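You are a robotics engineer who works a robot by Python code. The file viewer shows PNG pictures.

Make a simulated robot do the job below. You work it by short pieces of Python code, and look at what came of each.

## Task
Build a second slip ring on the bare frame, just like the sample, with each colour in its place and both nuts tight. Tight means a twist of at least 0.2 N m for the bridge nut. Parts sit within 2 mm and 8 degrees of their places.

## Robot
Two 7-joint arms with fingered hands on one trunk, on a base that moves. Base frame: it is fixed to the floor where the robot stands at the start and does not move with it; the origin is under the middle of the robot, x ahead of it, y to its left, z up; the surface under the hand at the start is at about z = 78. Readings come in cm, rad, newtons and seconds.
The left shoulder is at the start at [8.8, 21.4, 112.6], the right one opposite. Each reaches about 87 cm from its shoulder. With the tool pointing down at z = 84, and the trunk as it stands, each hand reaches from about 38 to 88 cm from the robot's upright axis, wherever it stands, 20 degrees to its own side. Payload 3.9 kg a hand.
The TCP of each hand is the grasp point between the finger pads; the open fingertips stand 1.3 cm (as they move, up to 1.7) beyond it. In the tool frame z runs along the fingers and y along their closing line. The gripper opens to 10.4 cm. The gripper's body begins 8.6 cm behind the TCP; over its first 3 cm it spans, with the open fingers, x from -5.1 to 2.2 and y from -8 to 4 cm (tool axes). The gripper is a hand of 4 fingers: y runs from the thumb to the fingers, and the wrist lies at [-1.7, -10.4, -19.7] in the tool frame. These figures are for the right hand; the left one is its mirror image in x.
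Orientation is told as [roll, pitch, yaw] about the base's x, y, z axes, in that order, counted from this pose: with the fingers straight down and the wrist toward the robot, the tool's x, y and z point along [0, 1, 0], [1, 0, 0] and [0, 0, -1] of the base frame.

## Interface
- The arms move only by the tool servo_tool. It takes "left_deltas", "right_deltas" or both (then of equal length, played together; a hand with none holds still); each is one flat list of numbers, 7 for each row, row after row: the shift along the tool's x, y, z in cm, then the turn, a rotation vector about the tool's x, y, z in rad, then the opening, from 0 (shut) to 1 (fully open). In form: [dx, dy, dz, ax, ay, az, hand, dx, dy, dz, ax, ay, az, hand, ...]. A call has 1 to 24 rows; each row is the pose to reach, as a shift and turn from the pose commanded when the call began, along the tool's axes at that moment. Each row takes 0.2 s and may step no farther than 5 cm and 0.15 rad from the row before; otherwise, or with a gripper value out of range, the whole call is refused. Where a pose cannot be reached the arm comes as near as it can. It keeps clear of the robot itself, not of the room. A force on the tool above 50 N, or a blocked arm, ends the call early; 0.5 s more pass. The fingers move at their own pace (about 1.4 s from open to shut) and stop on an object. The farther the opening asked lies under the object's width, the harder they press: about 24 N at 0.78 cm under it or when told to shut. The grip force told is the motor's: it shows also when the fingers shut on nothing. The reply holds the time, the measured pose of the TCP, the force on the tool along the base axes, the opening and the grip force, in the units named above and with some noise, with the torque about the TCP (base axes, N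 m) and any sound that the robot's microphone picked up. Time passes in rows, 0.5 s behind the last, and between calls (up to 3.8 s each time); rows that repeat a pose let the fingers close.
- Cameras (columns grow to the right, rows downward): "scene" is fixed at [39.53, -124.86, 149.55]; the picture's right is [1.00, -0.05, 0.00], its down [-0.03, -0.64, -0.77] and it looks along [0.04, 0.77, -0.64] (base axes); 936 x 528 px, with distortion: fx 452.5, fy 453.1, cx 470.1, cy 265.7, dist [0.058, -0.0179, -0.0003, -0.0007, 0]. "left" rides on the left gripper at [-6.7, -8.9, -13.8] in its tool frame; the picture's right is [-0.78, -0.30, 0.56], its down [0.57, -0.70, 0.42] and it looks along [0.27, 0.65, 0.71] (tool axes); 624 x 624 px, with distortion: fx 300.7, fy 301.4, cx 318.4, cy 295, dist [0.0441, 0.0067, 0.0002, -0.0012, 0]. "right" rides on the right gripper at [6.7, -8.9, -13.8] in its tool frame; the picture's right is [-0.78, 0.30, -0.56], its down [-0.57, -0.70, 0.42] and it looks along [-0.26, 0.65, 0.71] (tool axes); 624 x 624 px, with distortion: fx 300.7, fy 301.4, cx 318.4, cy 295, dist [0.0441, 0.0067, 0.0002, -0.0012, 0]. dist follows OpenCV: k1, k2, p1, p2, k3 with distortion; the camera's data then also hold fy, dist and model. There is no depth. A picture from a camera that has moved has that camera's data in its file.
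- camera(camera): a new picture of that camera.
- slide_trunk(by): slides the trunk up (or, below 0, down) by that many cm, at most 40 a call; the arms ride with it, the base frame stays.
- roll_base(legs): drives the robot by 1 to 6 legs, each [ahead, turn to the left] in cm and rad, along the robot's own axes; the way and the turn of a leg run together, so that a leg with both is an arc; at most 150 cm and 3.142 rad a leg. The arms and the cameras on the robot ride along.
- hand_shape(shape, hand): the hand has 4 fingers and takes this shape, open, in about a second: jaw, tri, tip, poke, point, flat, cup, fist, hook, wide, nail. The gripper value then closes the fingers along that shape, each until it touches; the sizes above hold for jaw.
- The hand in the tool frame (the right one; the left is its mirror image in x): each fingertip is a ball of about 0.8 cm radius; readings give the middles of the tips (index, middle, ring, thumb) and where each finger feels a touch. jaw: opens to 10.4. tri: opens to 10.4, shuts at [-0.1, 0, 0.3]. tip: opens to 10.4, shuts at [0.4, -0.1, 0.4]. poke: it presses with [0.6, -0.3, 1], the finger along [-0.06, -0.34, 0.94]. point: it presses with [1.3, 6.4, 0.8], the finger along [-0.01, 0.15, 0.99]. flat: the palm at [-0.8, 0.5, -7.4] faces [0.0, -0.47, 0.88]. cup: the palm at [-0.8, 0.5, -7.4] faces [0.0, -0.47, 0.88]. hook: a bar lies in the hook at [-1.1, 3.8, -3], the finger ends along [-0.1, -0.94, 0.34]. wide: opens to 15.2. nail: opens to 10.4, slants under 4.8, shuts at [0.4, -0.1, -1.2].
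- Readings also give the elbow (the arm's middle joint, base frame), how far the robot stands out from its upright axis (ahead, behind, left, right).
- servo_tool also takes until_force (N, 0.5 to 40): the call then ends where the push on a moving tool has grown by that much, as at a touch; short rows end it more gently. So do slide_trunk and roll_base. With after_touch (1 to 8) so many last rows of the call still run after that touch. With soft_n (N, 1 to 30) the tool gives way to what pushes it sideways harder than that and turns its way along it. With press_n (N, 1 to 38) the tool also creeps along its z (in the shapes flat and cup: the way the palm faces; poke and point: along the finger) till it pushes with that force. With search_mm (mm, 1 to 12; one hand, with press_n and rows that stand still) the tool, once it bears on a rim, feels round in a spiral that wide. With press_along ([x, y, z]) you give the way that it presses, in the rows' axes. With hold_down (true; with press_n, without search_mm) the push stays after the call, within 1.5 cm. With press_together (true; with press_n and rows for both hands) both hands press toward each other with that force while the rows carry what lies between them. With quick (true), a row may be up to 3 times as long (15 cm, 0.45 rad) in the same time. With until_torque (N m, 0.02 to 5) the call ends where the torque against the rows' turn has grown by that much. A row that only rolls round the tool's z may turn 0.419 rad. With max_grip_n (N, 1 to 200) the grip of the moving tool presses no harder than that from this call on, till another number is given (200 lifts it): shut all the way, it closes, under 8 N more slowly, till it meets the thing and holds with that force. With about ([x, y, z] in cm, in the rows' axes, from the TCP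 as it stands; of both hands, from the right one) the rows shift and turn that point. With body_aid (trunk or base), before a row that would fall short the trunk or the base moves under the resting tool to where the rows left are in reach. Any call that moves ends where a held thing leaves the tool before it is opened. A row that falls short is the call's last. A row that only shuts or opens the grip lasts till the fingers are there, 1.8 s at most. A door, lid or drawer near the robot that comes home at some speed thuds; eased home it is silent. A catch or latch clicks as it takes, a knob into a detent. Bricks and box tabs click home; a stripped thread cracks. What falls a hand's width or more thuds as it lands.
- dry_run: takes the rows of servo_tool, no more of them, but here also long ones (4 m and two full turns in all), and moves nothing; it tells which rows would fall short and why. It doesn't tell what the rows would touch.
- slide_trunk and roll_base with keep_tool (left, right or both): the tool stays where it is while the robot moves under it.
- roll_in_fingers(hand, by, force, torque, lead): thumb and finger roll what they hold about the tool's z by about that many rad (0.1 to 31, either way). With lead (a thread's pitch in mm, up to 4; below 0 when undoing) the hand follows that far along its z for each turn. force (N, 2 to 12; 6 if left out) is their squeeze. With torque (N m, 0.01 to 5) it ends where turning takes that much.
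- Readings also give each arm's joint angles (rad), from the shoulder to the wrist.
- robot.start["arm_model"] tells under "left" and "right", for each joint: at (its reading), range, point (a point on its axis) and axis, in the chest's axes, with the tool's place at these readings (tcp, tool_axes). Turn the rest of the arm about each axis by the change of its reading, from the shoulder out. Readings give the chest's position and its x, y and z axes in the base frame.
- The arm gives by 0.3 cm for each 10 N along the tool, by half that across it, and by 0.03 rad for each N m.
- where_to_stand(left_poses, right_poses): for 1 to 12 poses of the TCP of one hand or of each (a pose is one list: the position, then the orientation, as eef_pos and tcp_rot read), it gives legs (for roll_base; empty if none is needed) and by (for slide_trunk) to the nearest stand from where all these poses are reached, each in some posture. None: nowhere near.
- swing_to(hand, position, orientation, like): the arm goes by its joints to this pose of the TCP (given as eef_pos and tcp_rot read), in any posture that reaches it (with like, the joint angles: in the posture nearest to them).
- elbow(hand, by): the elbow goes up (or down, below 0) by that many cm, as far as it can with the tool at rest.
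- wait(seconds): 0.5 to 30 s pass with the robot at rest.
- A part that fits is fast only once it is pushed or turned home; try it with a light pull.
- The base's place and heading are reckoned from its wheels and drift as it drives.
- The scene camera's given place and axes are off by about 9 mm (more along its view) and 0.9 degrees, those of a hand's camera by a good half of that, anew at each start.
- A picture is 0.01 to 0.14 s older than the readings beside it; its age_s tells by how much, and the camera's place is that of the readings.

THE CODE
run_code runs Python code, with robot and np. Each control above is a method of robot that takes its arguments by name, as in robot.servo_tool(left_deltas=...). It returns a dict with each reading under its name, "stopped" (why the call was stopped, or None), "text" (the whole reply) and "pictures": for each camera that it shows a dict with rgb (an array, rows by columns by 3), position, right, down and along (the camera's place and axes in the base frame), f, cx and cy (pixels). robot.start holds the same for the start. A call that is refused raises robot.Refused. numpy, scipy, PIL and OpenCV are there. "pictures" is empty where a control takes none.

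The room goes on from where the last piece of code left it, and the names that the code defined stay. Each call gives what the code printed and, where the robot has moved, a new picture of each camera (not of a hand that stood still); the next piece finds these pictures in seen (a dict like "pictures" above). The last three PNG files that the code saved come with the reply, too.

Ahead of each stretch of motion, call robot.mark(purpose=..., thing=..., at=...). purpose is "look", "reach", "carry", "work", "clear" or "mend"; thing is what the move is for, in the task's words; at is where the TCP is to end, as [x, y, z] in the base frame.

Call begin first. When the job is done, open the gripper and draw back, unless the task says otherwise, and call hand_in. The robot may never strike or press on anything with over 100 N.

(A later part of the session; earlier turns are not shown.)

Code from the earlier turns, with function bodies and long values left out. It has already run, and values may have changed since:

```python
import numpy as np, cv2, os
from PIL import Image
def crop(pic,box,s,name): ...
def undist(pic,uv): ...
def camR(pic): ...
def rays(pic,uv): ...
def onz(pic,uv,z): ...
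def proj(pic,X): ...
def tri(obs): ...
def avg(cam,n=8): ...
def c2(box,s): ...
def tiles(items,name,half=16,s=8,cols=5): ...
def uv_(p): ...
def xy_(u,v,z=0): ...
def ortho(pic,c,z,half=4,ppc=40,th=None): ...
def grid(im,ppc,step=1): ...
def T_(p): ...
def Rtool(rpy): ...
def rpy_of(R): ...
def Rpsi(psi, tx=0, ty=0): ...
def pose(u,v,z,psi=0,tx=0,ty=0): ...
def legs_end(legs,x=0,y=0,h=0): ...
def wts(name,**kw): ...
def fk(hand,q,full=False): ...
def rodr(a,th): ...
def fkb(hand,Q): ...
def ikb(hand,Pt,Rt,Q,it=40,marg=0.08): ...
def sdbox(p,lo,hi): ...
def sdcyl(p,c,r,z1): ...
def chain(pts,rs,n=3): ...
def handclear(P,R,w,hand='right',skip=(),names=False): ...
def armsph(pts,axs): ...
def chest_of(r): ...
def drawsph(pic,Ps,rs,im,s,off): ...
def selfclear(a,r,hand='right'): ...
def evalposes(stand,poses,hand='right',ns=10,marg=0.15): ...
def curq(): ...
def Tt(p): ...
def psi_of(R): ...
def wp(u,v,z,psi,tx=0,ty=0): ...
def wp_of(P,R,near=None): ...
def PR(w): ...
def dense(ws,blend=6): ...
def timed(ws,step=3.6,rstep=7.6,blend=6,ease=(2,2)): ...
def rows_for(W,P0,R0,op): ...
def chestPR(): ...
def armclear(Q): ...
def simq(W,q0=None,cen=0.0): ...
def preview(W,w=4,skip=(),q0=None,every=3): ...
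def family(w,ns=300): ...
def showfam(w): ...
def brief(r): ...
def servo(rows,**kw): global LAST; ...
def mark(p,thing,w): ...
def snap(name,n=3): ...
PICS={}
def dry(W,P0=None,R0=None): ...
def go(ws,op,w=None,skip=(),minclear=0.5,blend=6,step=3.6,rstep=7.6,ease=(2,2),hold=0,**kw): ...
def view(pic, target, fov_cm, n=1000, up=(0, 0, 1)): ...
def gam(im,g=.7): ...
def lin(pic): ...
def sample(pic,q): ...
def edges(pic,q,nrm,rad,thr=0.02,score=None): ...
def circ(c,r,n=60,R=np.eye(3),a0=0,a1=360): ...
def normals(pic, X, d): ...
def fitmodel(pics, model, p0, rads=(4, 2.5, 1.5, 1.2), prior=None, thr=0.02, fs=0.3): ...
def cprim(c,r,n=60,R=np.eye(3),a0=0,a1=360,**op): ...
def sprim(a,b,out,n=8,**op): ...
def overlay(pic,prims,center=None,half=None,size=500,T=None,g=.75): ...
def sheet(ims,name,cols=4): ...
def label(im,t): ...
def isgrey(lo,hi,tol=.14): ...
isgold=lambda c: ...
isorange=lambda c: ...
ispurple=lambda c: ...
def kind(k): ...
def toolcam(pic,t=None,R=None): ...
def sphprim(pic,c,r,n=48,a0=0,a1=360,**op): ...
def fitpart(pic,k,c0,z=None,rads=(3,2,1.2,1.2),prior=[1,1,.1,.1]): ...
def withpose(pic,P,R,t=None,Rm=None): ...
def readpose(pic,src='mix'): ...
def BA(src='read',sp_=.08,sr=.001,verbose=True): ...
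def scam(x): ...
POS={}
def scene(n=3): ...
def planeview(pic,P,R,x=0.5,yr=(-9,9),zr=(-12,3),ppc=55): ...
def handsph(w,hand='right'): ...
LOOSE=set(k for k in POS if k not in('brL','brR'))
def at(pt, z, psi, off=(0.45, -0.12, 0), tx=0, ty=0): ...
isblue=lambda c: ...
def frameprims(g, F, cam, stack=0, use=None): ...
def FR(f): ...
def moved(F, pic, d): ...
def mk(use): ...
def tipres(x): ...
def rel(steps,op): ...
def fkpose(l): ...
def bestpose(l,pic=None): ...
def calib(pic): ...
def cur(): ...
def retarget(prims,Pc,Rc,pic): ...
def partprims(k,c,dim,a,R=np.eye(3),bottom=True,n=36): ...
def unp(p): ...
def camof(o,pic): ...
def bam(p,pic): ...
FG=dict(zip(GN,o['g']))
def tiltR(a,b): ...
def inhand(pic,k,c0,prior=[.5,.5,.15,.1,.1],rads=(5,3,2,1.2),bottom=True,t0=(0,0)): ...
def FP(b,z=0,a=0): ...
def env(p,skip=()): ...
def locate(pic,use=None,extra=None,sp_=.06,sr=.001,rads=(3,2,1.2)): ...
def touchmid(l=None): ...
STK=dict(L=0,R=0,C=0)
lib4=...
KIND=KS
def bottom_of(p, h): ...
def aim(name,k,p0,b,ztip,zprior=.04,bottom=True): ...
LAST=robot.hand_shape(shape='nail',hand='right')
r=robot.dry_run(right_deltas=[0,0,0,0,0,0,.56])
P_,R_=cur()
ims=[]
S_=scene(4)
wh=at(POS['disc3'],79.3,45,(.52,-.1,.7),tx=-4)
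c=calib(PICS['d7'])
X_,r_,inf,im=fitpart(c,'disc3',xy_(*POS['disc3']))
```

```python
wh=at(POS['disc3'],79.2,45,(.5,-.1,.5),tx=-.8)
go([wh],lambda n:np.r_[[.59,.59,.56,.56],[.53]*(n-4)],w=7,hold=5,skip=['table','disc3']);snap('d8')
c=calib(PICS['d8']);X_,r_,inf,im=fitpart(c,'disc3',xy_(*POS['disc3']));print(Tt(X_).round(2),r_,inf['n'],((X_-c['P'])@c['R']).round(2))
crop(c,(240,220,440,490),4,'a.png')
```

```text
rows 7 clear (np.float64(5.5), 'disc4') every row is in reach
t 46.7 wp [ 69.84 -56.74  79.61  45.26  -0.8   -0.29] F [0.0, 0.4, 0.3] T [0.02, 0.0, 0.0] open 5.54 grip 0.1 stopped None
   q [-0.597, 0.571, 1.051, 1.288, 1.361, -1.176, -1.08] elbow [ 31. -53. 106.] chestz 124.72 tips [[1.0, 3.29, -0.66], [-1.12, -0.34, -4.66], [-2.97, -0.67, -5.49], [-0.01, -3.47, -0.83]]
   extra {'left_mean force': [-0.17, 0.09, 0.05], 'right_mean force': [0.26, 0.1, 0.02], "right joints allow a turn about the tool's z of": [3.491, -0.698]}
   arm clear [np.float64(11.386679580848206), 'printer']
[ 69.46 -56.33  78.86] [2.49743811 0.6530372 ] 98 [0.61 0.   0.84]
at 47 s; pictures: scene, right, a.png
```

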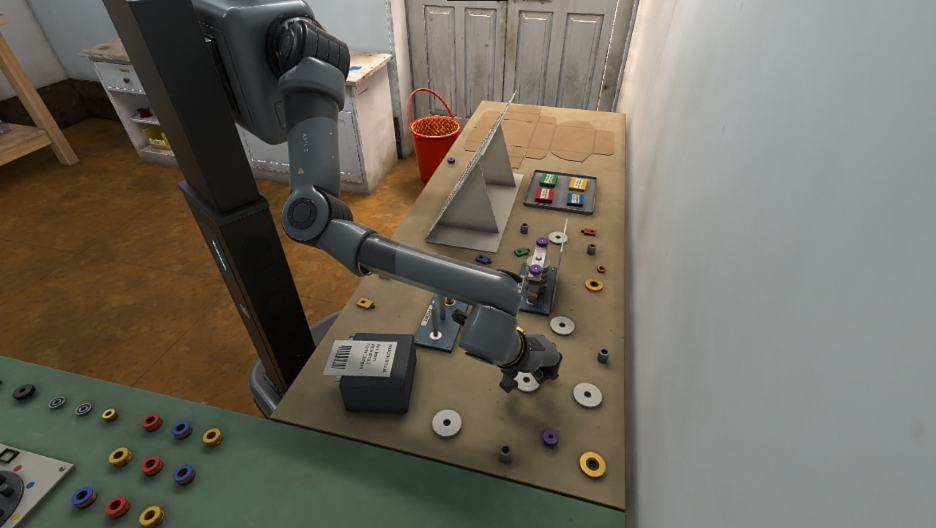

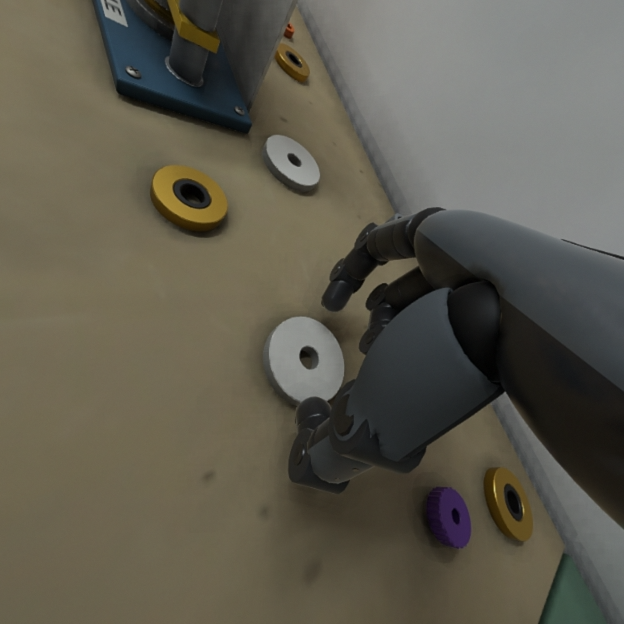

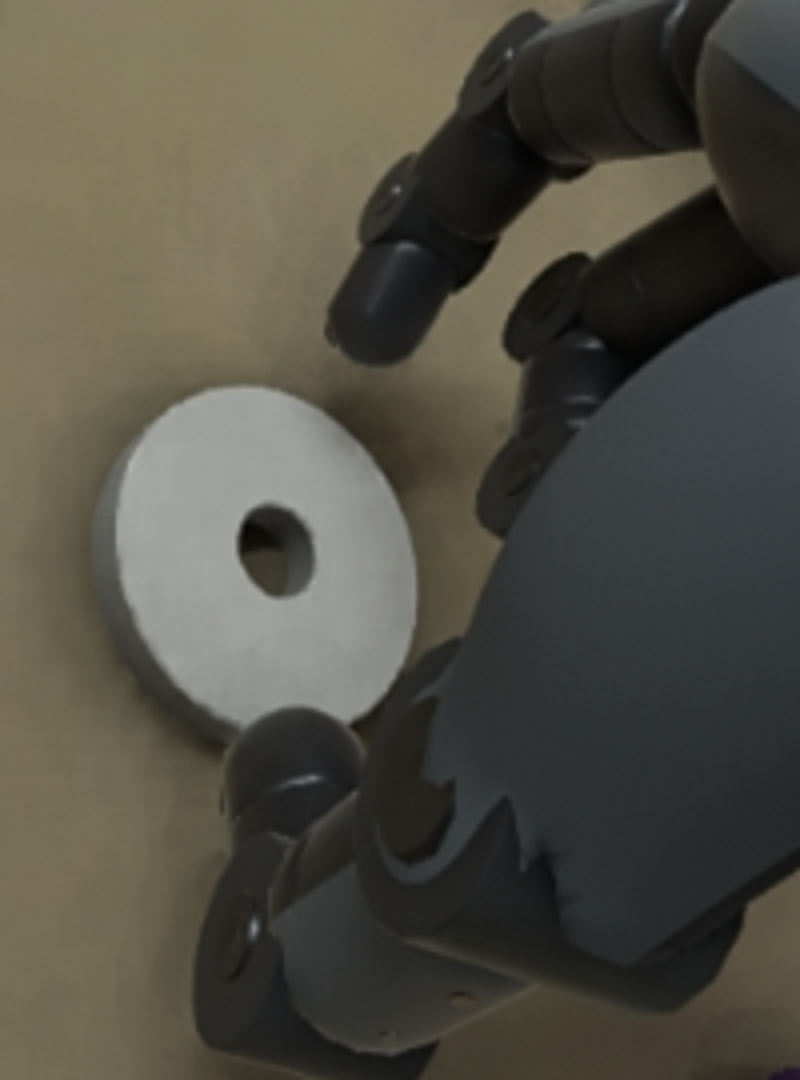

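```python
r=servo(rel([[.08,0,z] for z in[.5,1,1.3,1.5,1.65,1.8]],.53),until_force=3)
snap('d9')
r=servo(rel([[0,0,0]]*4,0),press_n=3,max_grip_n=6)
snap('d10')
ims=[]
for n in['d9','d10']:
    p,inf,im=inhand(PICS[n],'disc',[.5,0,-.8],prior=[.5,.5,.2,.1,.1]);print(n,p[:3].round(2),np.degrees(p[3:]).round(1),inf['n'],inf['of'],inf['rms']);ims.append(im)
sheet(ims,'a.png',2)
```

```text
t 48.5 wp [ 69.78 -56.69  78.22  45.21  -0.69  -0.29] F [0.7, -0.8, 2.7] T [-0.03, 0.04, 0.0] open 5.52 grip 0.0 stopped stopped in row 6 (right hand): the force on the tool changed by as much as was asked; the commanded pose now lies on the row's line, as far along as the tool got
   q [-0.576, 0.572, 1.037, 1.244, 1.358, -1.159, -1.11] elbow [ 31. -52. 106.] chestz 124.72 tips [[0.92, 3.42, -0.63], [-1.12, -0.34, -4.66], [-2.95, -0.71, -5.43], [-0.01, -3.61, -0.85]]
   extra {'right_touch': [None, None, None, [0.46, -3.36, 0.19]], "right joints allow a turn about the tool's z of": [3.491, -0.698], 'stopped in row 6 (right hand)': "the force on the tool changed by as much as was asked; the commanded pose now lies on the row's line, as far along as the tool got"}
t 50.5 wp [ 69.85 -56.67  78.07  45.21  -0.74  -0.23] F [-0.9, 0.4, 3.0] T [0.02, -0.03, -0.01] open 4.34 grip 5.6 stopped None
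   q [-0.572, 0.572, 1.037, 1.239, 1.36, -1.157, -1.115] elbow [ 31. -52. 105.] chestz 124.6 tips [[1.02, 2.97, -1.25], [-1.12, -0.3, -5.44], [-3.01, -0.64, -6.21], [0.02, -2.95, -1.32]]
   extra {'left_mean force': [-0.13, 0.13, 0.08], 'right_mean force': [-0.16, -0.21, 2.76], 'right_touch': [[0.87, 2.5, -0.49], None, None, [0.23, -2.51, -0.55]], "right joints allow a turn about the tool's z of": [3.491, -0.698]}
d9 [ 0.5   0.04 -0.57] [0.4 0.4] 114 140 0.2037426684326354
d10 [ 0.48  0.11 -0.62] [ 0.4 -0. ] 113 140 0.19657472650665525
at 50 s; pictures: scene, right, a.png
```

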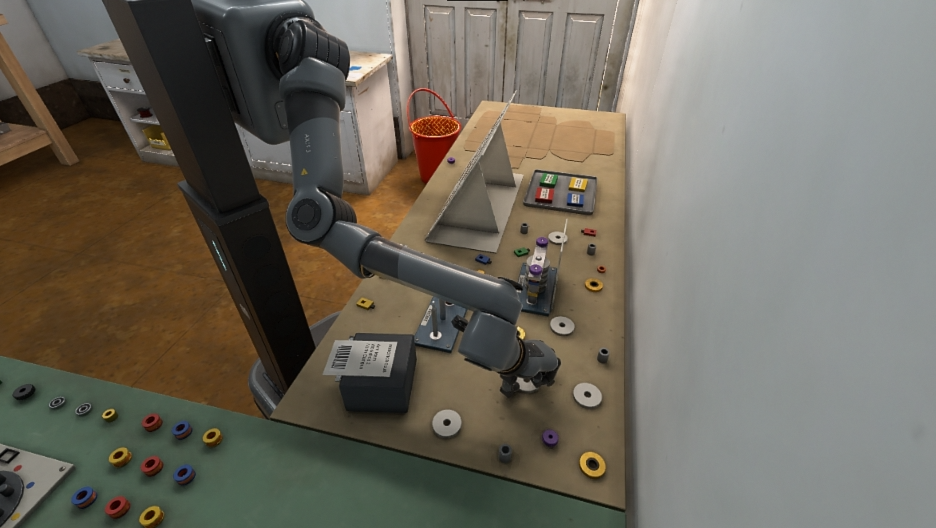

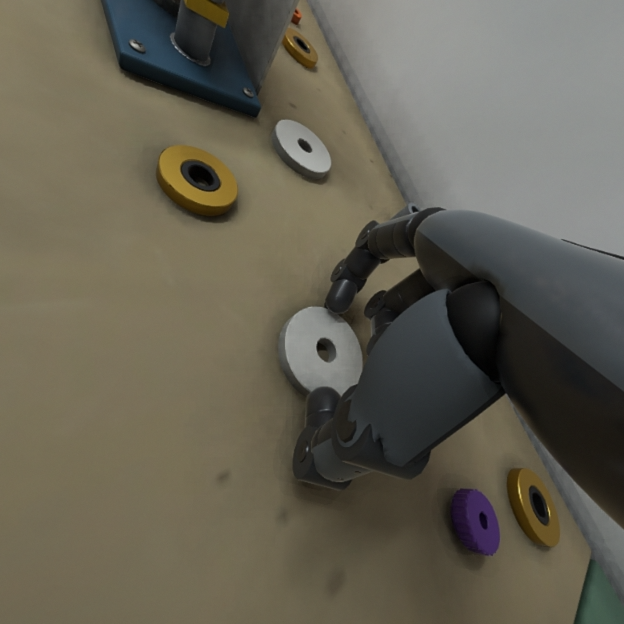

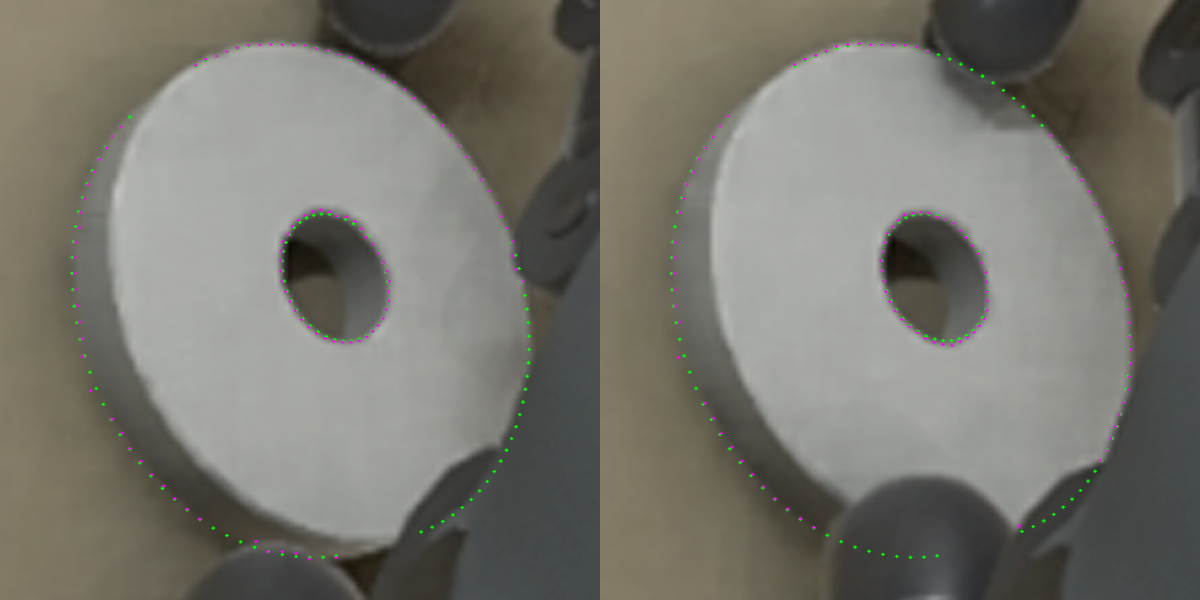

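```python
r=servo(rel([[0,0,0]],.485))
snap('d11')
r=servo(rel([[0,0,z] for z in[.2,.35,.5,.65,.8]],.485),until_force=3)
snap('d12')
ims=[]
for n,z in[('d11',-.62),('d12',-1.1)]:
    p,inf,im=inhand(PICS[n],'disc',[.5,0,z],prior=[.5,.5,.2,.1,.1]);print(n,p[:3].round(2),np.degrees(p[3:]).round(1),inf['n'],inf['of'],inf['rms']);ims.append(im)
sheet(ims,'a.png',2)
```

```text
t 51.8 wp [ 69.99 -56.68  77.94  45.15  -0.74  -0.23] F [0.8, 1.0, 0.1] T [0.02, 0.02, -0.03] open 5.01 grip 0.1 stopped None
   q [-0.572, 0.572, 1.037, 1.237, 1.36, -1.155, -1.117] elbow [ 31. -52. 105.] chestz 124.78 tips [[1.02, 3.23, -0.98], [-1.16, -0.28, -4.81], [-3.02, -0.61, -5.52], [-0.03, -3.45, -1.24]]
   extra {'left_mean force': [0.02, 0.16, -0.12], 'right_mean force': [-0.14, -0.24, 1.13], "right joints allow a turn about the tool's z of": [3.491, -0.698]}
t 52.9 wp [ 69.91 -56.58  77.76  45.32  -0.8   -0.17] F [-0.5, 0.3, 1.4] T [-0.01, 0.07, 0.03] open 5.0 grip 0.1 stopped stopped in row 3 (right hand): the force on the tool changed by as much as was asked; the commanded pose now lies on the row's line, as far along as the tool got
   q [-0.567, 0.574, 1.035, 1.229, 1.36, -1.154, -1.122] elbow [ 32. -52. 105.] chestz 124.78 tips [[1.02, 3.23, -0.98], [-1.07, -0.34, -4.59], [-3.07, -0.72, -5.43], [0.08, -3.44, -1.15]]
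   extra {'right_touch': [None, None, None, [0.57, -2.94, -0.22]], "right joints allow a turn about the tool's z of": [3.491, -0.698], 'stopped in row 3 (right hand)': "the force on the tool changed by as much as was asked; the commanded pose now lies on the row's line, as far along as the tool got"}
d11 [ 0.51  0.04 -0.84] [0.1 0.5] 94 140 0.20068111541141292
d12 [ 0.5   0.08 -0.93] [0.2 0.5] 104 140 0.19642818606773746
at 53 s; pictures: scene, right, a.png
```

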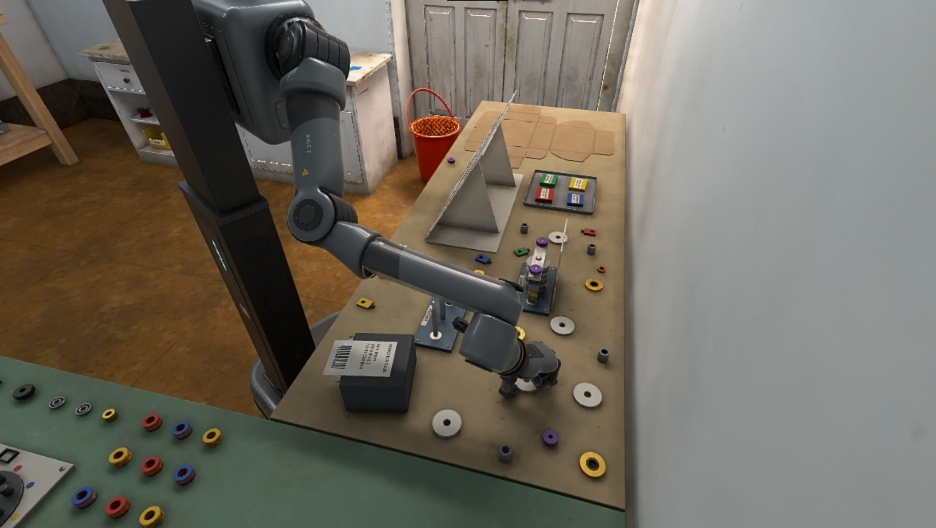

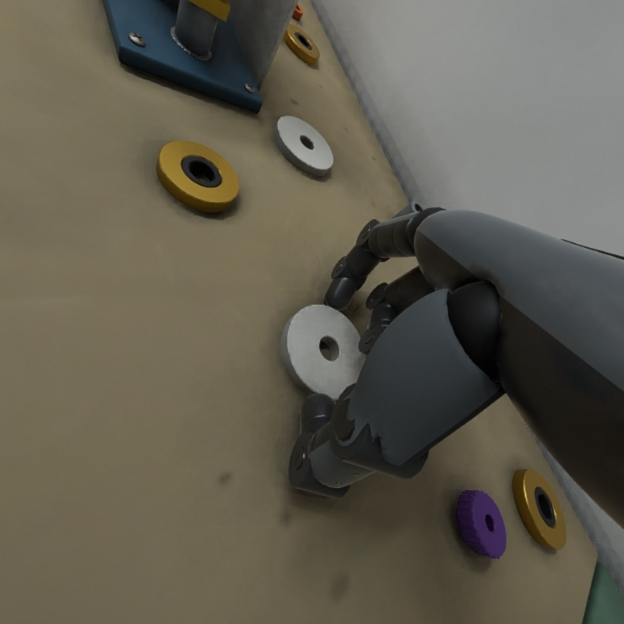

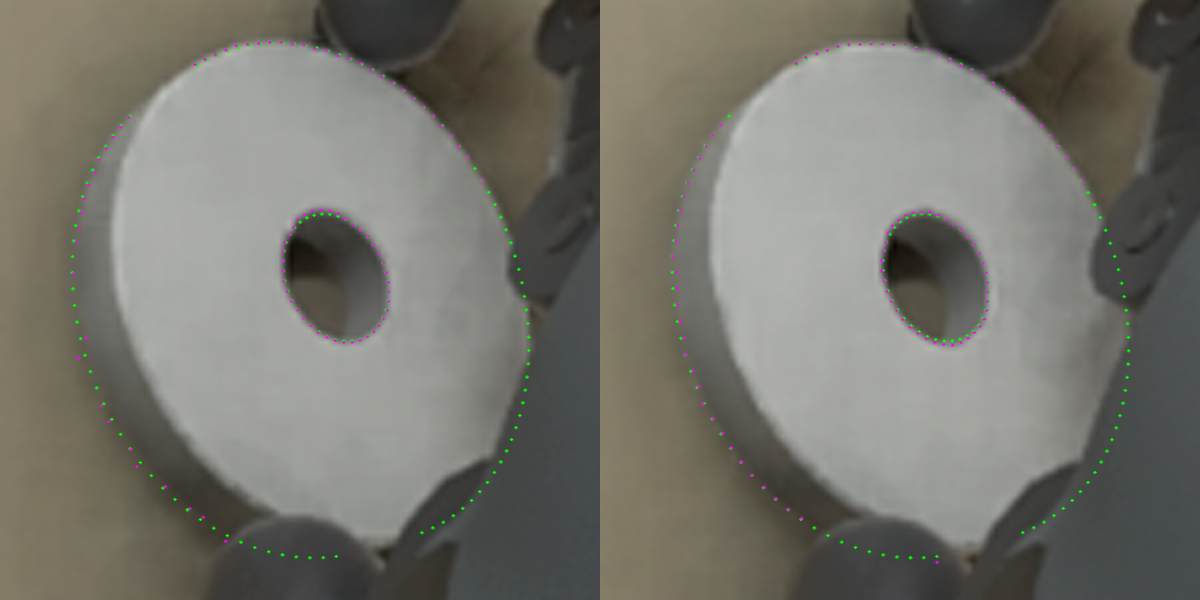

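```python
r=servo(rel([[0,0,.1]]*3,0),press_n=3,max_grip_n=6)
snap('d13')
t=r.get('right_touch');assert t and t[0] and t[3]
mark('carry','white disc',wp(49.9,-45.3,83,45))
r=servo(rel([[0,0,-.6],[0,0,-1.2],[0,0,-1.6]],0))
snap('d14')
ims=[]
for n,z in[('d13',-1.1),('d14',-1.1)]:
    p,inf,im=inhand(PICS[n],'disc',[.5,0,z],prior=[.5,.5,.2,.1,.1]);print(n,p[:3].round(2),np.degrees(p[3:]).round(1),inf['n'],inf['of'],inf['rms']);ims.append(im)
sheet(ims,'a.png',2)
```

```text
t 54.0 wp [ 69.87 -56.65  77.69  45.26  -0.69  -0.34] F [0.3, -0.7, 2.1] T [0.03, -0.01, 0.02] open 4.48 grip 5.8 stopped None
   q [-0.564, 0.574, 1.033, 1.222, 1.36, -1.15, -1.127] elbow [ 32. -52. 105.] chestz 124.78 tips [[1.02, 2.84, -1.16], [-1.12, -0.26, -5.1], [-3.0, -0.68, -5.86], [0.03, -3.09, -1.27]]
   extra {'left_mean force': [-0.18, -0.13, -0.22], 'right_mean force': [0.01, -0.36, 1.86], 'right_touch': [[0.76, 2.4, -1.11], None, None, [0.19, -2.48, -1.07]], "right joints allow a turn about the tool's z of": [3.491, -0.698]}
t 55.0 wp [ 69.84 -56.65  79.13  45.26  -0.69  -0.23] F [0.3, 0.1, -0.2] T [0.0, -0.01, -0.02] open 4.39 grip 6.0 stopped None
   q [-0.59, 0.567, 1.045, 1.279, 1.36, -1.169, -1.089] elbow [ 31. -53. 105.] chestz 124.65 tips [[1.05, 2.88, -1.14], [-1.13, -0.31, -5.67], [-3.09, -0.54, -6.42], [0.03, -3.09, -1.27]]
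   extra {'right_touch': [[0.87, 2.39, -0.97], None, None, [0.16, -2.51, -1.17]], "right joints allow a turn about the tool's z of": [3.491, -0.698]}
d13 [ 0.46  0.11 -1.11] [-0.   0.5] 89 140 0.21794330054465025
d14 [ 0.46  0.1  -0.99] [0.7 1.3] 98 140 0.20778690680647718
at 55 s; pictures: scene, right, a.png
```

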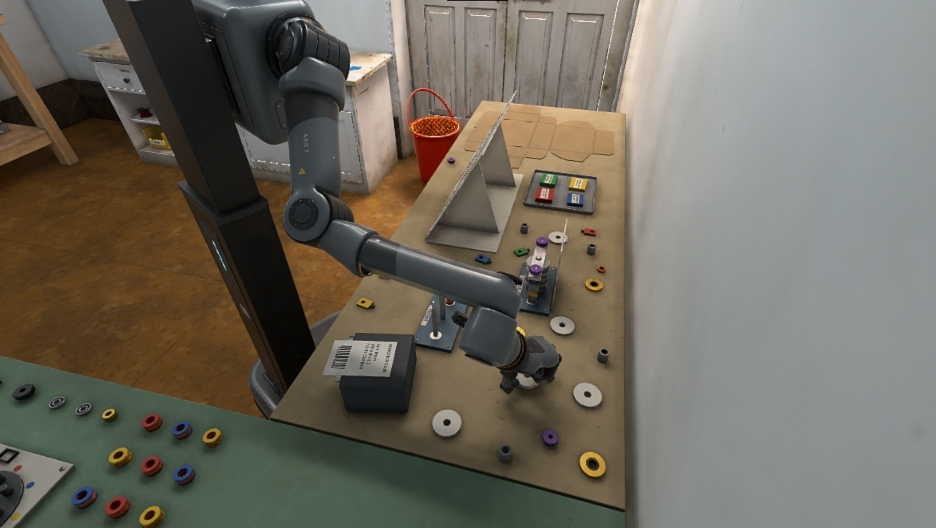

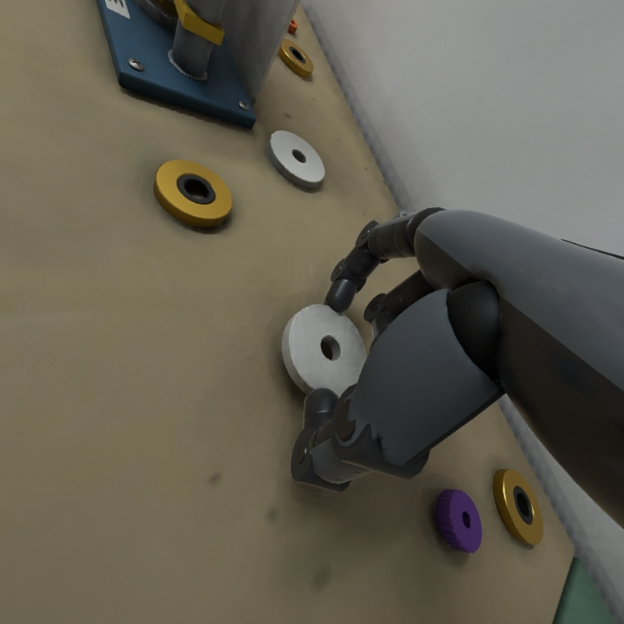

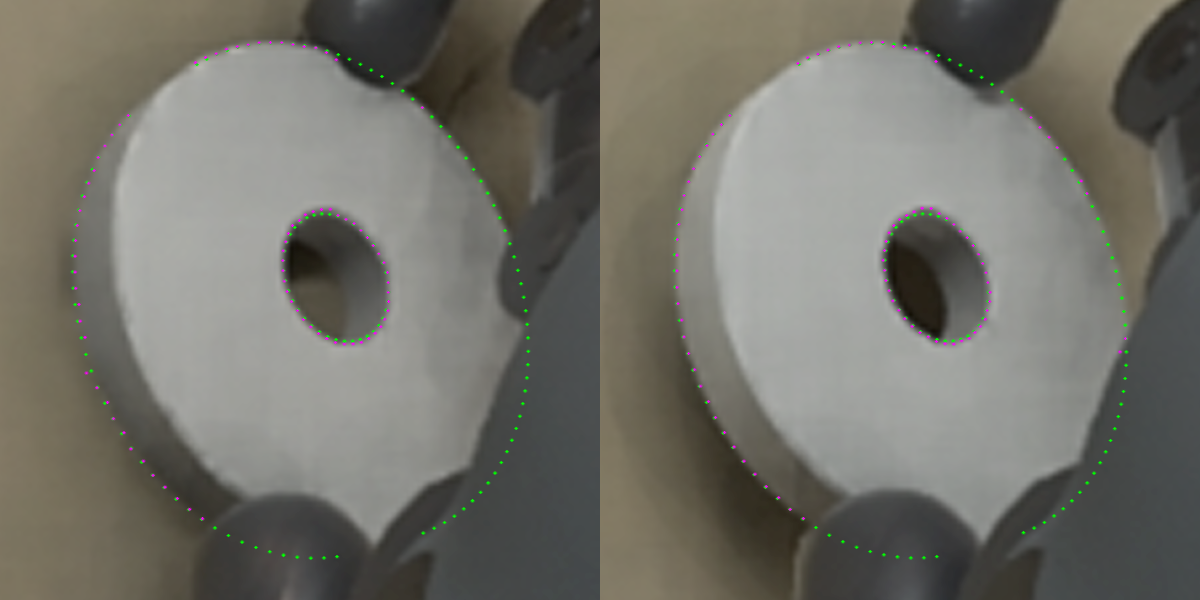

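```python
lib4=lib4.replace("for x in q: cv2.circle(","for x in q[np.abs(q).max(1)<3000]: cv2.circle(");KS=KIND;exec(lib4);KIND=KS
KIND['disc'].update(r=2.5,ri=.655)
LOOSE.discard('disc3');HP=p.copy();HP[2]=-1.05
wh=at(FP(0),88.9,50,bottom_of(HP,.8));print(wh)
r=go([wp(66,-54,90,47),wp(54,-46,89.8,50),wh],0,w=4.6,blend=[8,3],skip=['table'])
assert not r['stopped']
sh,HP,c=aim('d15','disc',HP,0,FG['hz'],zprior=.1)
```

```text
[ 50.18015305 -45.65188522  88.64971663  50.           0.           0.        ]
rows 10 clear (np.float64(1.6), 'frame') every row is in reach
t 57.5 wp [ 50.26 -45.58  88.73  49.85   0.     0.06] F [0.0, -0.2, 0.5] T [0.04, -0.01, 0.0] open 4.37 grip 5.4 stopped None
   q [-1.018, -0.051, 0.976, 2.363, 1.279, -1.25, -0.792] elbow [ 10. -51. 108.] chestz 124.61 tips [[1.05, 2.88, -1.14], [-1.13, -0.31, -5.67], [-3.09, -0.54, -6.42], [0.03, -3.09, -1.27]]
   extra {'right_touch': [[0.77, 2.39, -0.97], None, None, [0.21, -2.43, -1.12]], "right joints allow a turn about the tool's z of": [0.175, -3.142]}
   arm clear [np.float64(14.945625649842995), 'frame']
locate d15 [-0.05  0.04 -0.01] [ 0.0005  0.     -0.0003] 192 0.24
part [ 0.46  0.1  -0.95] [2.3 2.2] 90 0.22 under [ 0.49  0.07 -0.15] tip [ 0.45 -0.02  1.05] shift [-0.04 -0.08  1.21] touch [[0.77, 2.39, -0.97], None, None, [0.21, -2.43, -1.12]]
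at 57 s; pictures: scene, right, a.png
```

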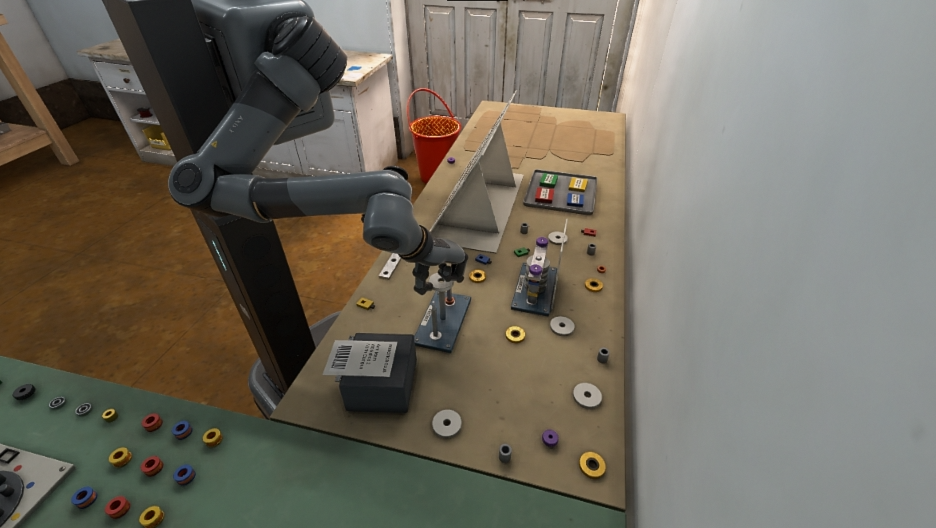

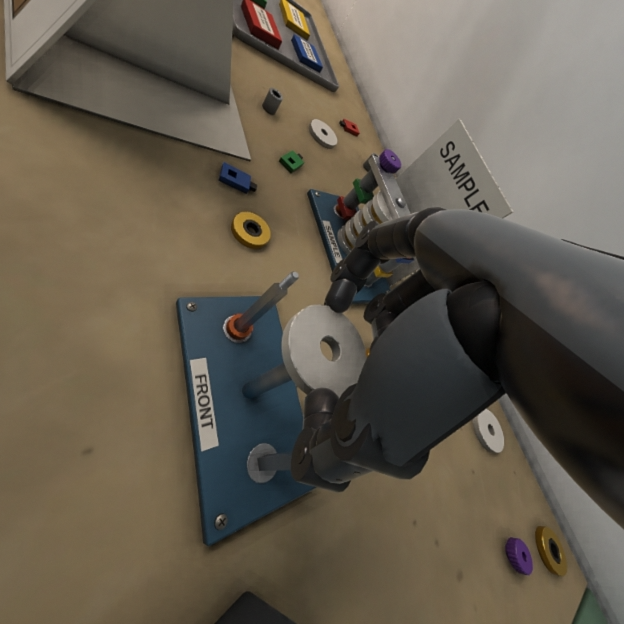

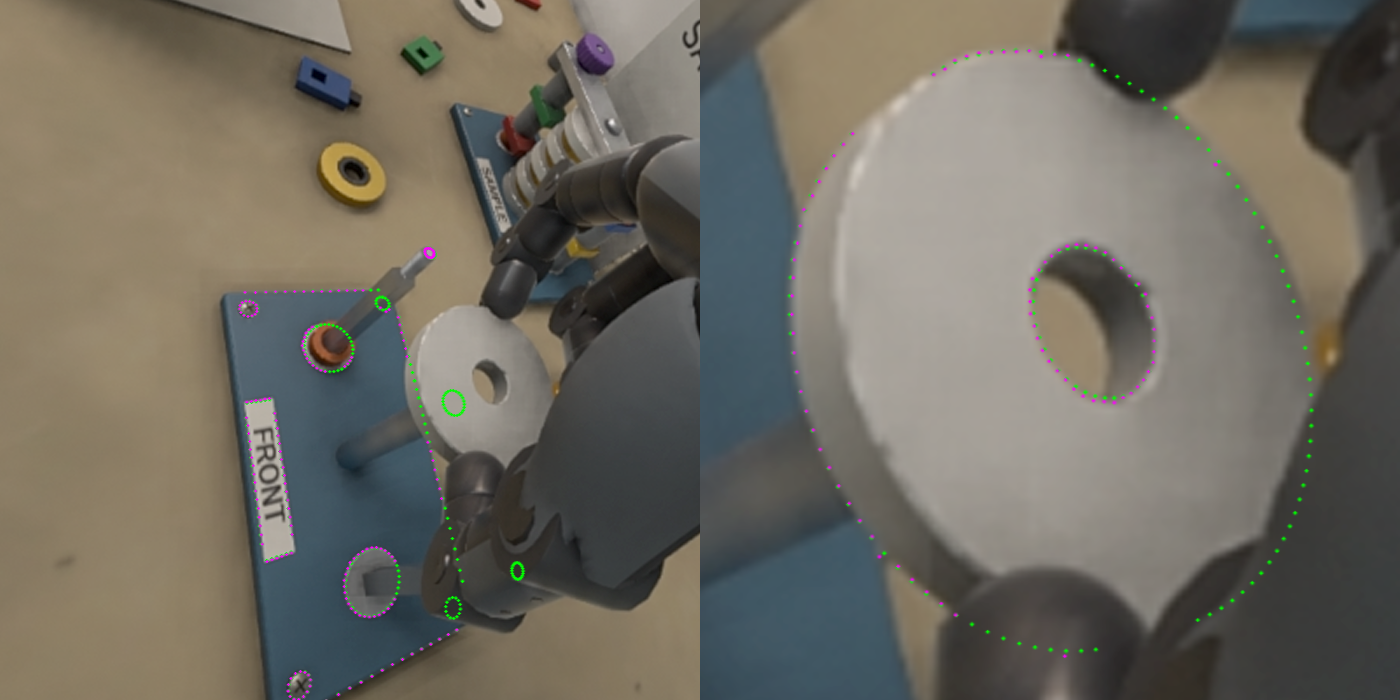

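```python
dz=np.r_[.4,.8,1.1,1.4,1.7,2.1,np.arange(2.6,7.2,.5)]
r=servo(rel([[-.05,-.06,z] for z in dz],0),until_force=3)
snap('d16');crop(PICS['d16'],(200,250,420,500),4,'a.png')
```

```text
t 61.1 wp [ 50.25 -45.58  81.5   49.85   0.11   0.11] F [0.4, 0.1, 0.6] T [-0.01, 0.01, 0.03] open 4.26 grip 5.6 stopped None
   q [-1.025, -0.017, 0.81, 2.204, 1.232, -1.075, -0.887] elbow [ 10. -51. 107.] chestz 124.62 tips [[1.05, 2.88, -1.14], [-1.15, -0.22, -5.67], [-2.97, -0.44, -6.41], [0.05, -3.02, -1.32]]
   extra {'right_touch': [[0.62, 2.57, -0.32], None, None, [0.3, -2.48, -0.53]], "right joints allow a turn about the tool's z of": [0.175, -3.316]}
at 61 s; pictures: scene, right, a.png
```

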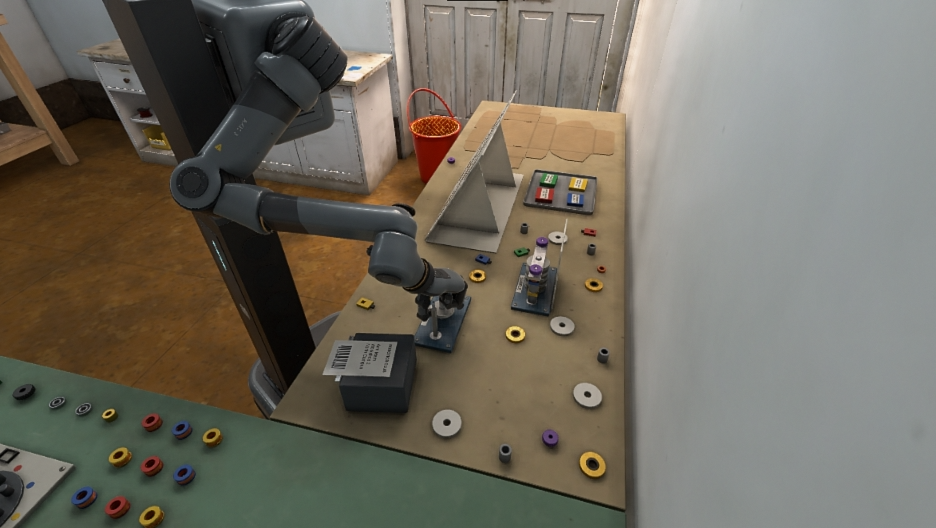

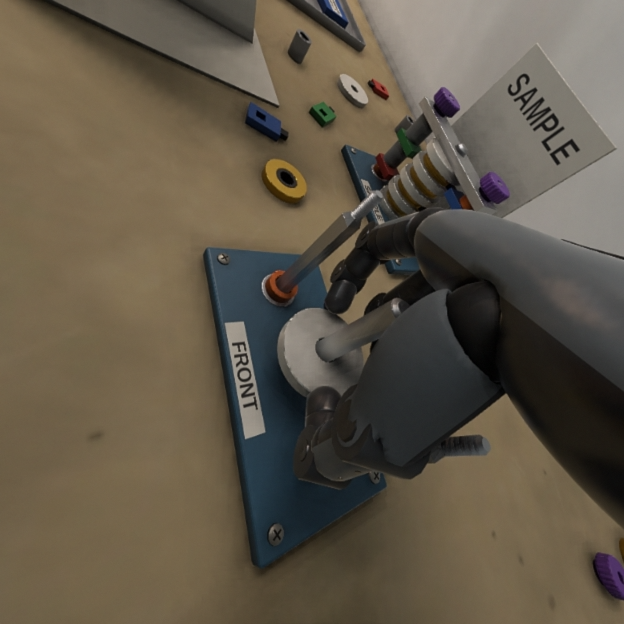

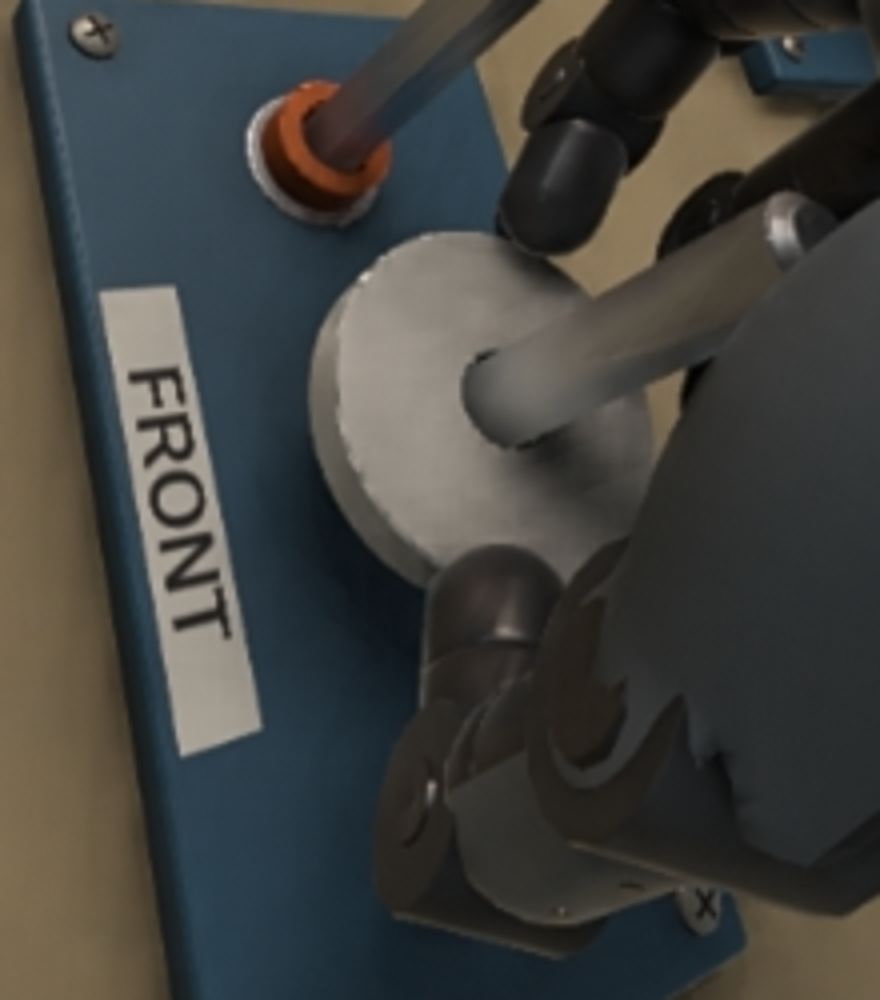

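```python
p,inf,im=inhand(PICS['d16'],'disc',[.45,0,-.6],prior=[.5,.5,.3,.1,.1]);print(p.round(2),inf['n'])
lib13=r'''
def leave(ws,op_rel,op_end,zup=89.6,w=None,skip=(),minclear=.5,blend=None,**kw):
    # open where it stands, rise straight off the post, then follow ws
    P0,R0=cur();w0=wp_of(P0,R0,ws[0][3]);up=w0.copy();up[2]=zup+1.0
    path=[w0,up]+list(ws);bl=[1.0]+(list(blend) if blend is not None else [6]*(len(ws)-1))
    W=timed(path,blend=bl,ease=(2,2));n=len(W)
    k=int(np.argmax(W[:,2]>zup-.5))+1
    ops=np.r_[op_rel,[op_rel]*k,[op_end]*(n-k)];W=np.vstack([w0,W])
    rows=rows_for(W,P0,R0,ops);rows[:6]=[0.]*6
    D=dense(path,bl);D=D[np.argmax(D[:,2]>zup):]
    hc=min(handclear(*PR(x),w or op_end*10.4,skip=skip,names=True) for x in D[::2])
    t=robot.dry_run(right_deltas=rows)['text'].split('\n')[0];print('rows',len(W),'clear',hc,t)
    assert len(W)<=24 and t.startswith('every row') and hc[0]>=minclear
    r=servo(rows,**kw);print('   arm clear',[x[0] for x in armclear(curq())[:2]]);return r
def see(name,k):
    c=calib(snap(name));X_,r_,inf,im=fitpart(c,k,xy_(*POS[k]),rads=(4,2.5,1.2,1.2));t=(X_-c['P'])@c['R']
    print(k,'at',Tt(X_).round(2),'was',POS[k].round(2),r_.round(2),inf['n'],round(inf['rms'],2),'tool',t.round(2))
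    Image.fromarray(im).save('a.png');return Tt(X_),t
'''
exec(lib13)
STK['C']=.8
mark('reach','brass ring',at(POS['ring3'],77.6,45))
leave([wp(61,-46,90,48),at(POS['ring3'],80,48,(.5,-.1,0))],.5,.46,skip=['table','ring3'])
x_,t_=see('r1','ring3')
```

```text
[ 0.42  0.23 -0.39  0.02 -0.03] 70
rows 12 clear (np.float64(2.5), 'frame') every row is in reach
t 64.7 wp [ 66.06 -46.09  80.03  47.9   -0.34   0.11] F [0.6, -0.6, 0.3] T [-0.01, 0.03, 0.0] open 4.81 grip 0.0 stopped None
   q [-0.689, 0.389, 0.874, 1.738, 1.222, -1.089, -0.798] elbow [ 25. -52. 104.] chestz 124.66 tips [[1.09, 3.09, -1.11], [-1.09, -0.31, -4.66], [-2.96, -0.76, -5.39], [0.04, -3.29, -1.25]]
   extra {"right joints allow a turn about the tool's z of": [4.363, -2.793]}
   arm clear [np.float64(9.324058151554928), 'frame']
ring3 at [ 65.65 -45.59  78.86] was [ 65.57 -45.69  78.86] [1.99 1.01] 78 0.19 tool [0.56 0.07 1.25]
at 65 s; pictures: scene, right, a.png
```

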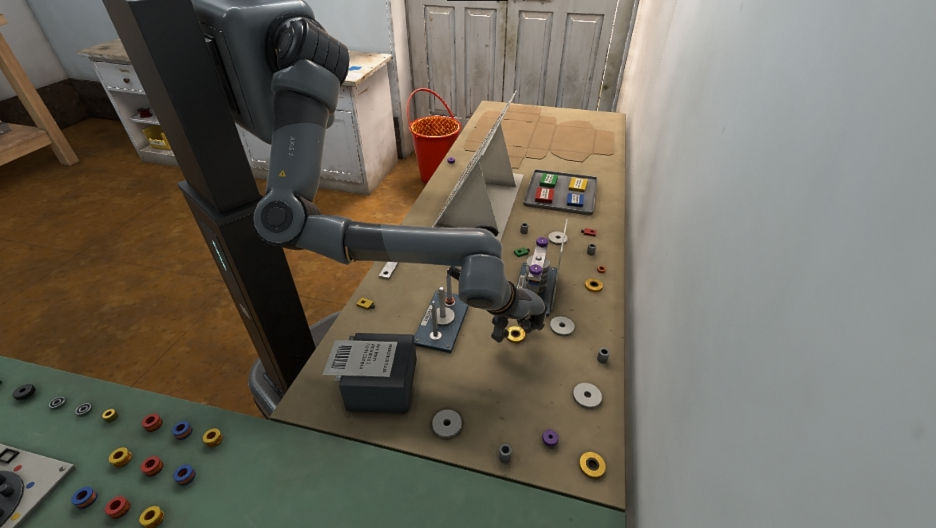

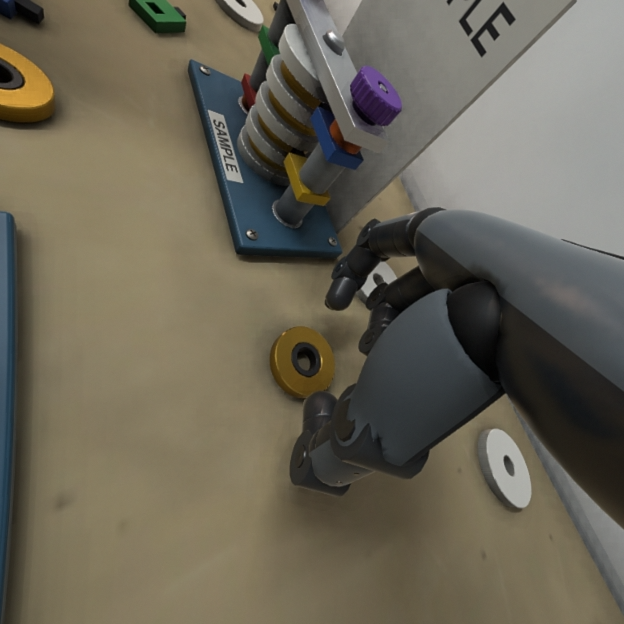

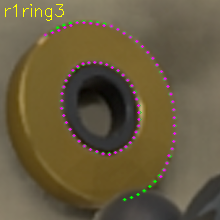

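```python
lib14=r'''
def down(dxy,op,dist,f=3.5):
    # straight down in the room by dist (to the expected touch), a little further under the force guard
    P0,R0=cur();dn=R0.T@np.array([0,0,-1.]);zs=list(np.arange(dist-.45,.25,-.5)[::-1])+[dist-.2,dist-.05,dist+.1,dist+.25]
    return servo(rel([np.r_[dxy,0]*min(1,(i+1)/2)+dn*z for i,z in enumerate(zs)],op),until_force=f)
def shut(g=6,n=3,dz=.1,press=3.5):
    r=servo(rel([[0,0,dz]]*n,0),press_n=press,max_grip_n=g)
    t=r.get('right_touch');assert t and t[0] and t[3] and r['right_gripper_force']>1.5,'no grip yet';return r
'''
exec(lib14)
down([0,.07],.46,2.42)
shut(6);snap('r2')
mark('carry','brass ring',wp(50.2,-45.6,82.5,50))
r=servo(rel([[0,0,-.6],[0,0,-1.2],[0,0,-1.6]],0));snap('r3')
ims=[]
for n,z in[('r2',-1.25),('r3',-1.2)]:
    p,inf,im=inhand(PICS[n],'ring',[.5,0,z],prior=[.5,.5,.2,.1,.1]);print(n,p[:3].round(2),np.degrees(p[3:]).round(1),inf['n'],inf['of'],inf['rms']);ims.append(im)
sheet(ims,'a.png',2)
```

```text
t 66.9 wp [ 65.94 -45.92  77.63  47.78  -0.34   0.06] F [0.5, 0.3, 0.8] T [0.01, -0.02, -0.02] open 4.79 grip 0.0 stopped stopped in row 8 (right hand): the force on the tool changed by as much as was asked; the commanded pose now lies on the row's line, as far along as the tool got
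   q [-0.66, 0.387, 0.848, 1.672, 1.215, -1.054, -0.841] elbow [ 26. -52. 104.] chestz 124.66 tips [[1.05, 3.1, -1.19], [-1.09, -0.31, -4.66], [-2.96, -0.76, -5.39], [0.06, -3.15, -1.25]]
   extra {'right_touch': [[1.38, 2.73, -0.3], None, None, None], "right joints allow a turn about the tool's z of": [4.189, -2.618], 'stopped in row 8 (right hand)': "the force on the tool changed by as much as was asked; the commanded pose now lies on the row's line, as far along as the tool got"}
t 68.0 wp [ 66.03 -45.84  77.44  47.78  -0.34   0.06] F [0.2, 0.2, 3.7] T [0.04, -0.01, 0.01] open 3.61 grip 6.7 stopped None
   q [-0.658, 0.386, 0.846, 1.67, 1.215, -1.052, -0.843] elbow [ 26. -52. 104.] chestz 124.66 tips [[0.92, 2.39, -1.16], [-1.09, -0.19, -4.83], [-3.05, -0.68, -5.68], [0.04, -2.71, -1.34]]
   extra {'left_mean force': [0.19, -0.33, -0.12], 'right_mean force': [0.19, 0.22, 2.48], 'right_touch': [[1.03, 1.87, -0.87], None, None, [0.16, -2.08, -1.11]], "right joints allow a turn about the tool's z of": [4.189, -2.618]}
t 69.1 wp [ 66.04 -45.94  78.94  47.78  -0.29   0.06] F [0.0, 0.8, 0.2] T [-0.02, -0.04, -0.02] open 3.41 grip 5.7 stopped None
   q [-0.677, 0.387, 0.86, 1.712, 1.216, -1.073, -0.813] elbow [ 26. -52. 104.] chestz 124.66 tips [[0.9, 2.3, -1.24], [-1.1, -0.27, -5.69], [-3.08, -0.44, -6.41], [0.0, -2.62, -1.26]]
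   extra {'right_touch': [[0.75, 1.81, -1.22], None, None, [0.2, -2.0, -1.14]], "right joints allow a turn about the tool's z of": [4.363, -2.793]}
r2 [ 0.45 -0.01 -1.29] [0.8 1.7] 94 140 0.25012845820637813
r3 [ 0.48 -0.01 -1.13] [-0.6 -0.4] 84 140 0.2177646218348488
at 69 s; pictures: scene, right, a.png
```

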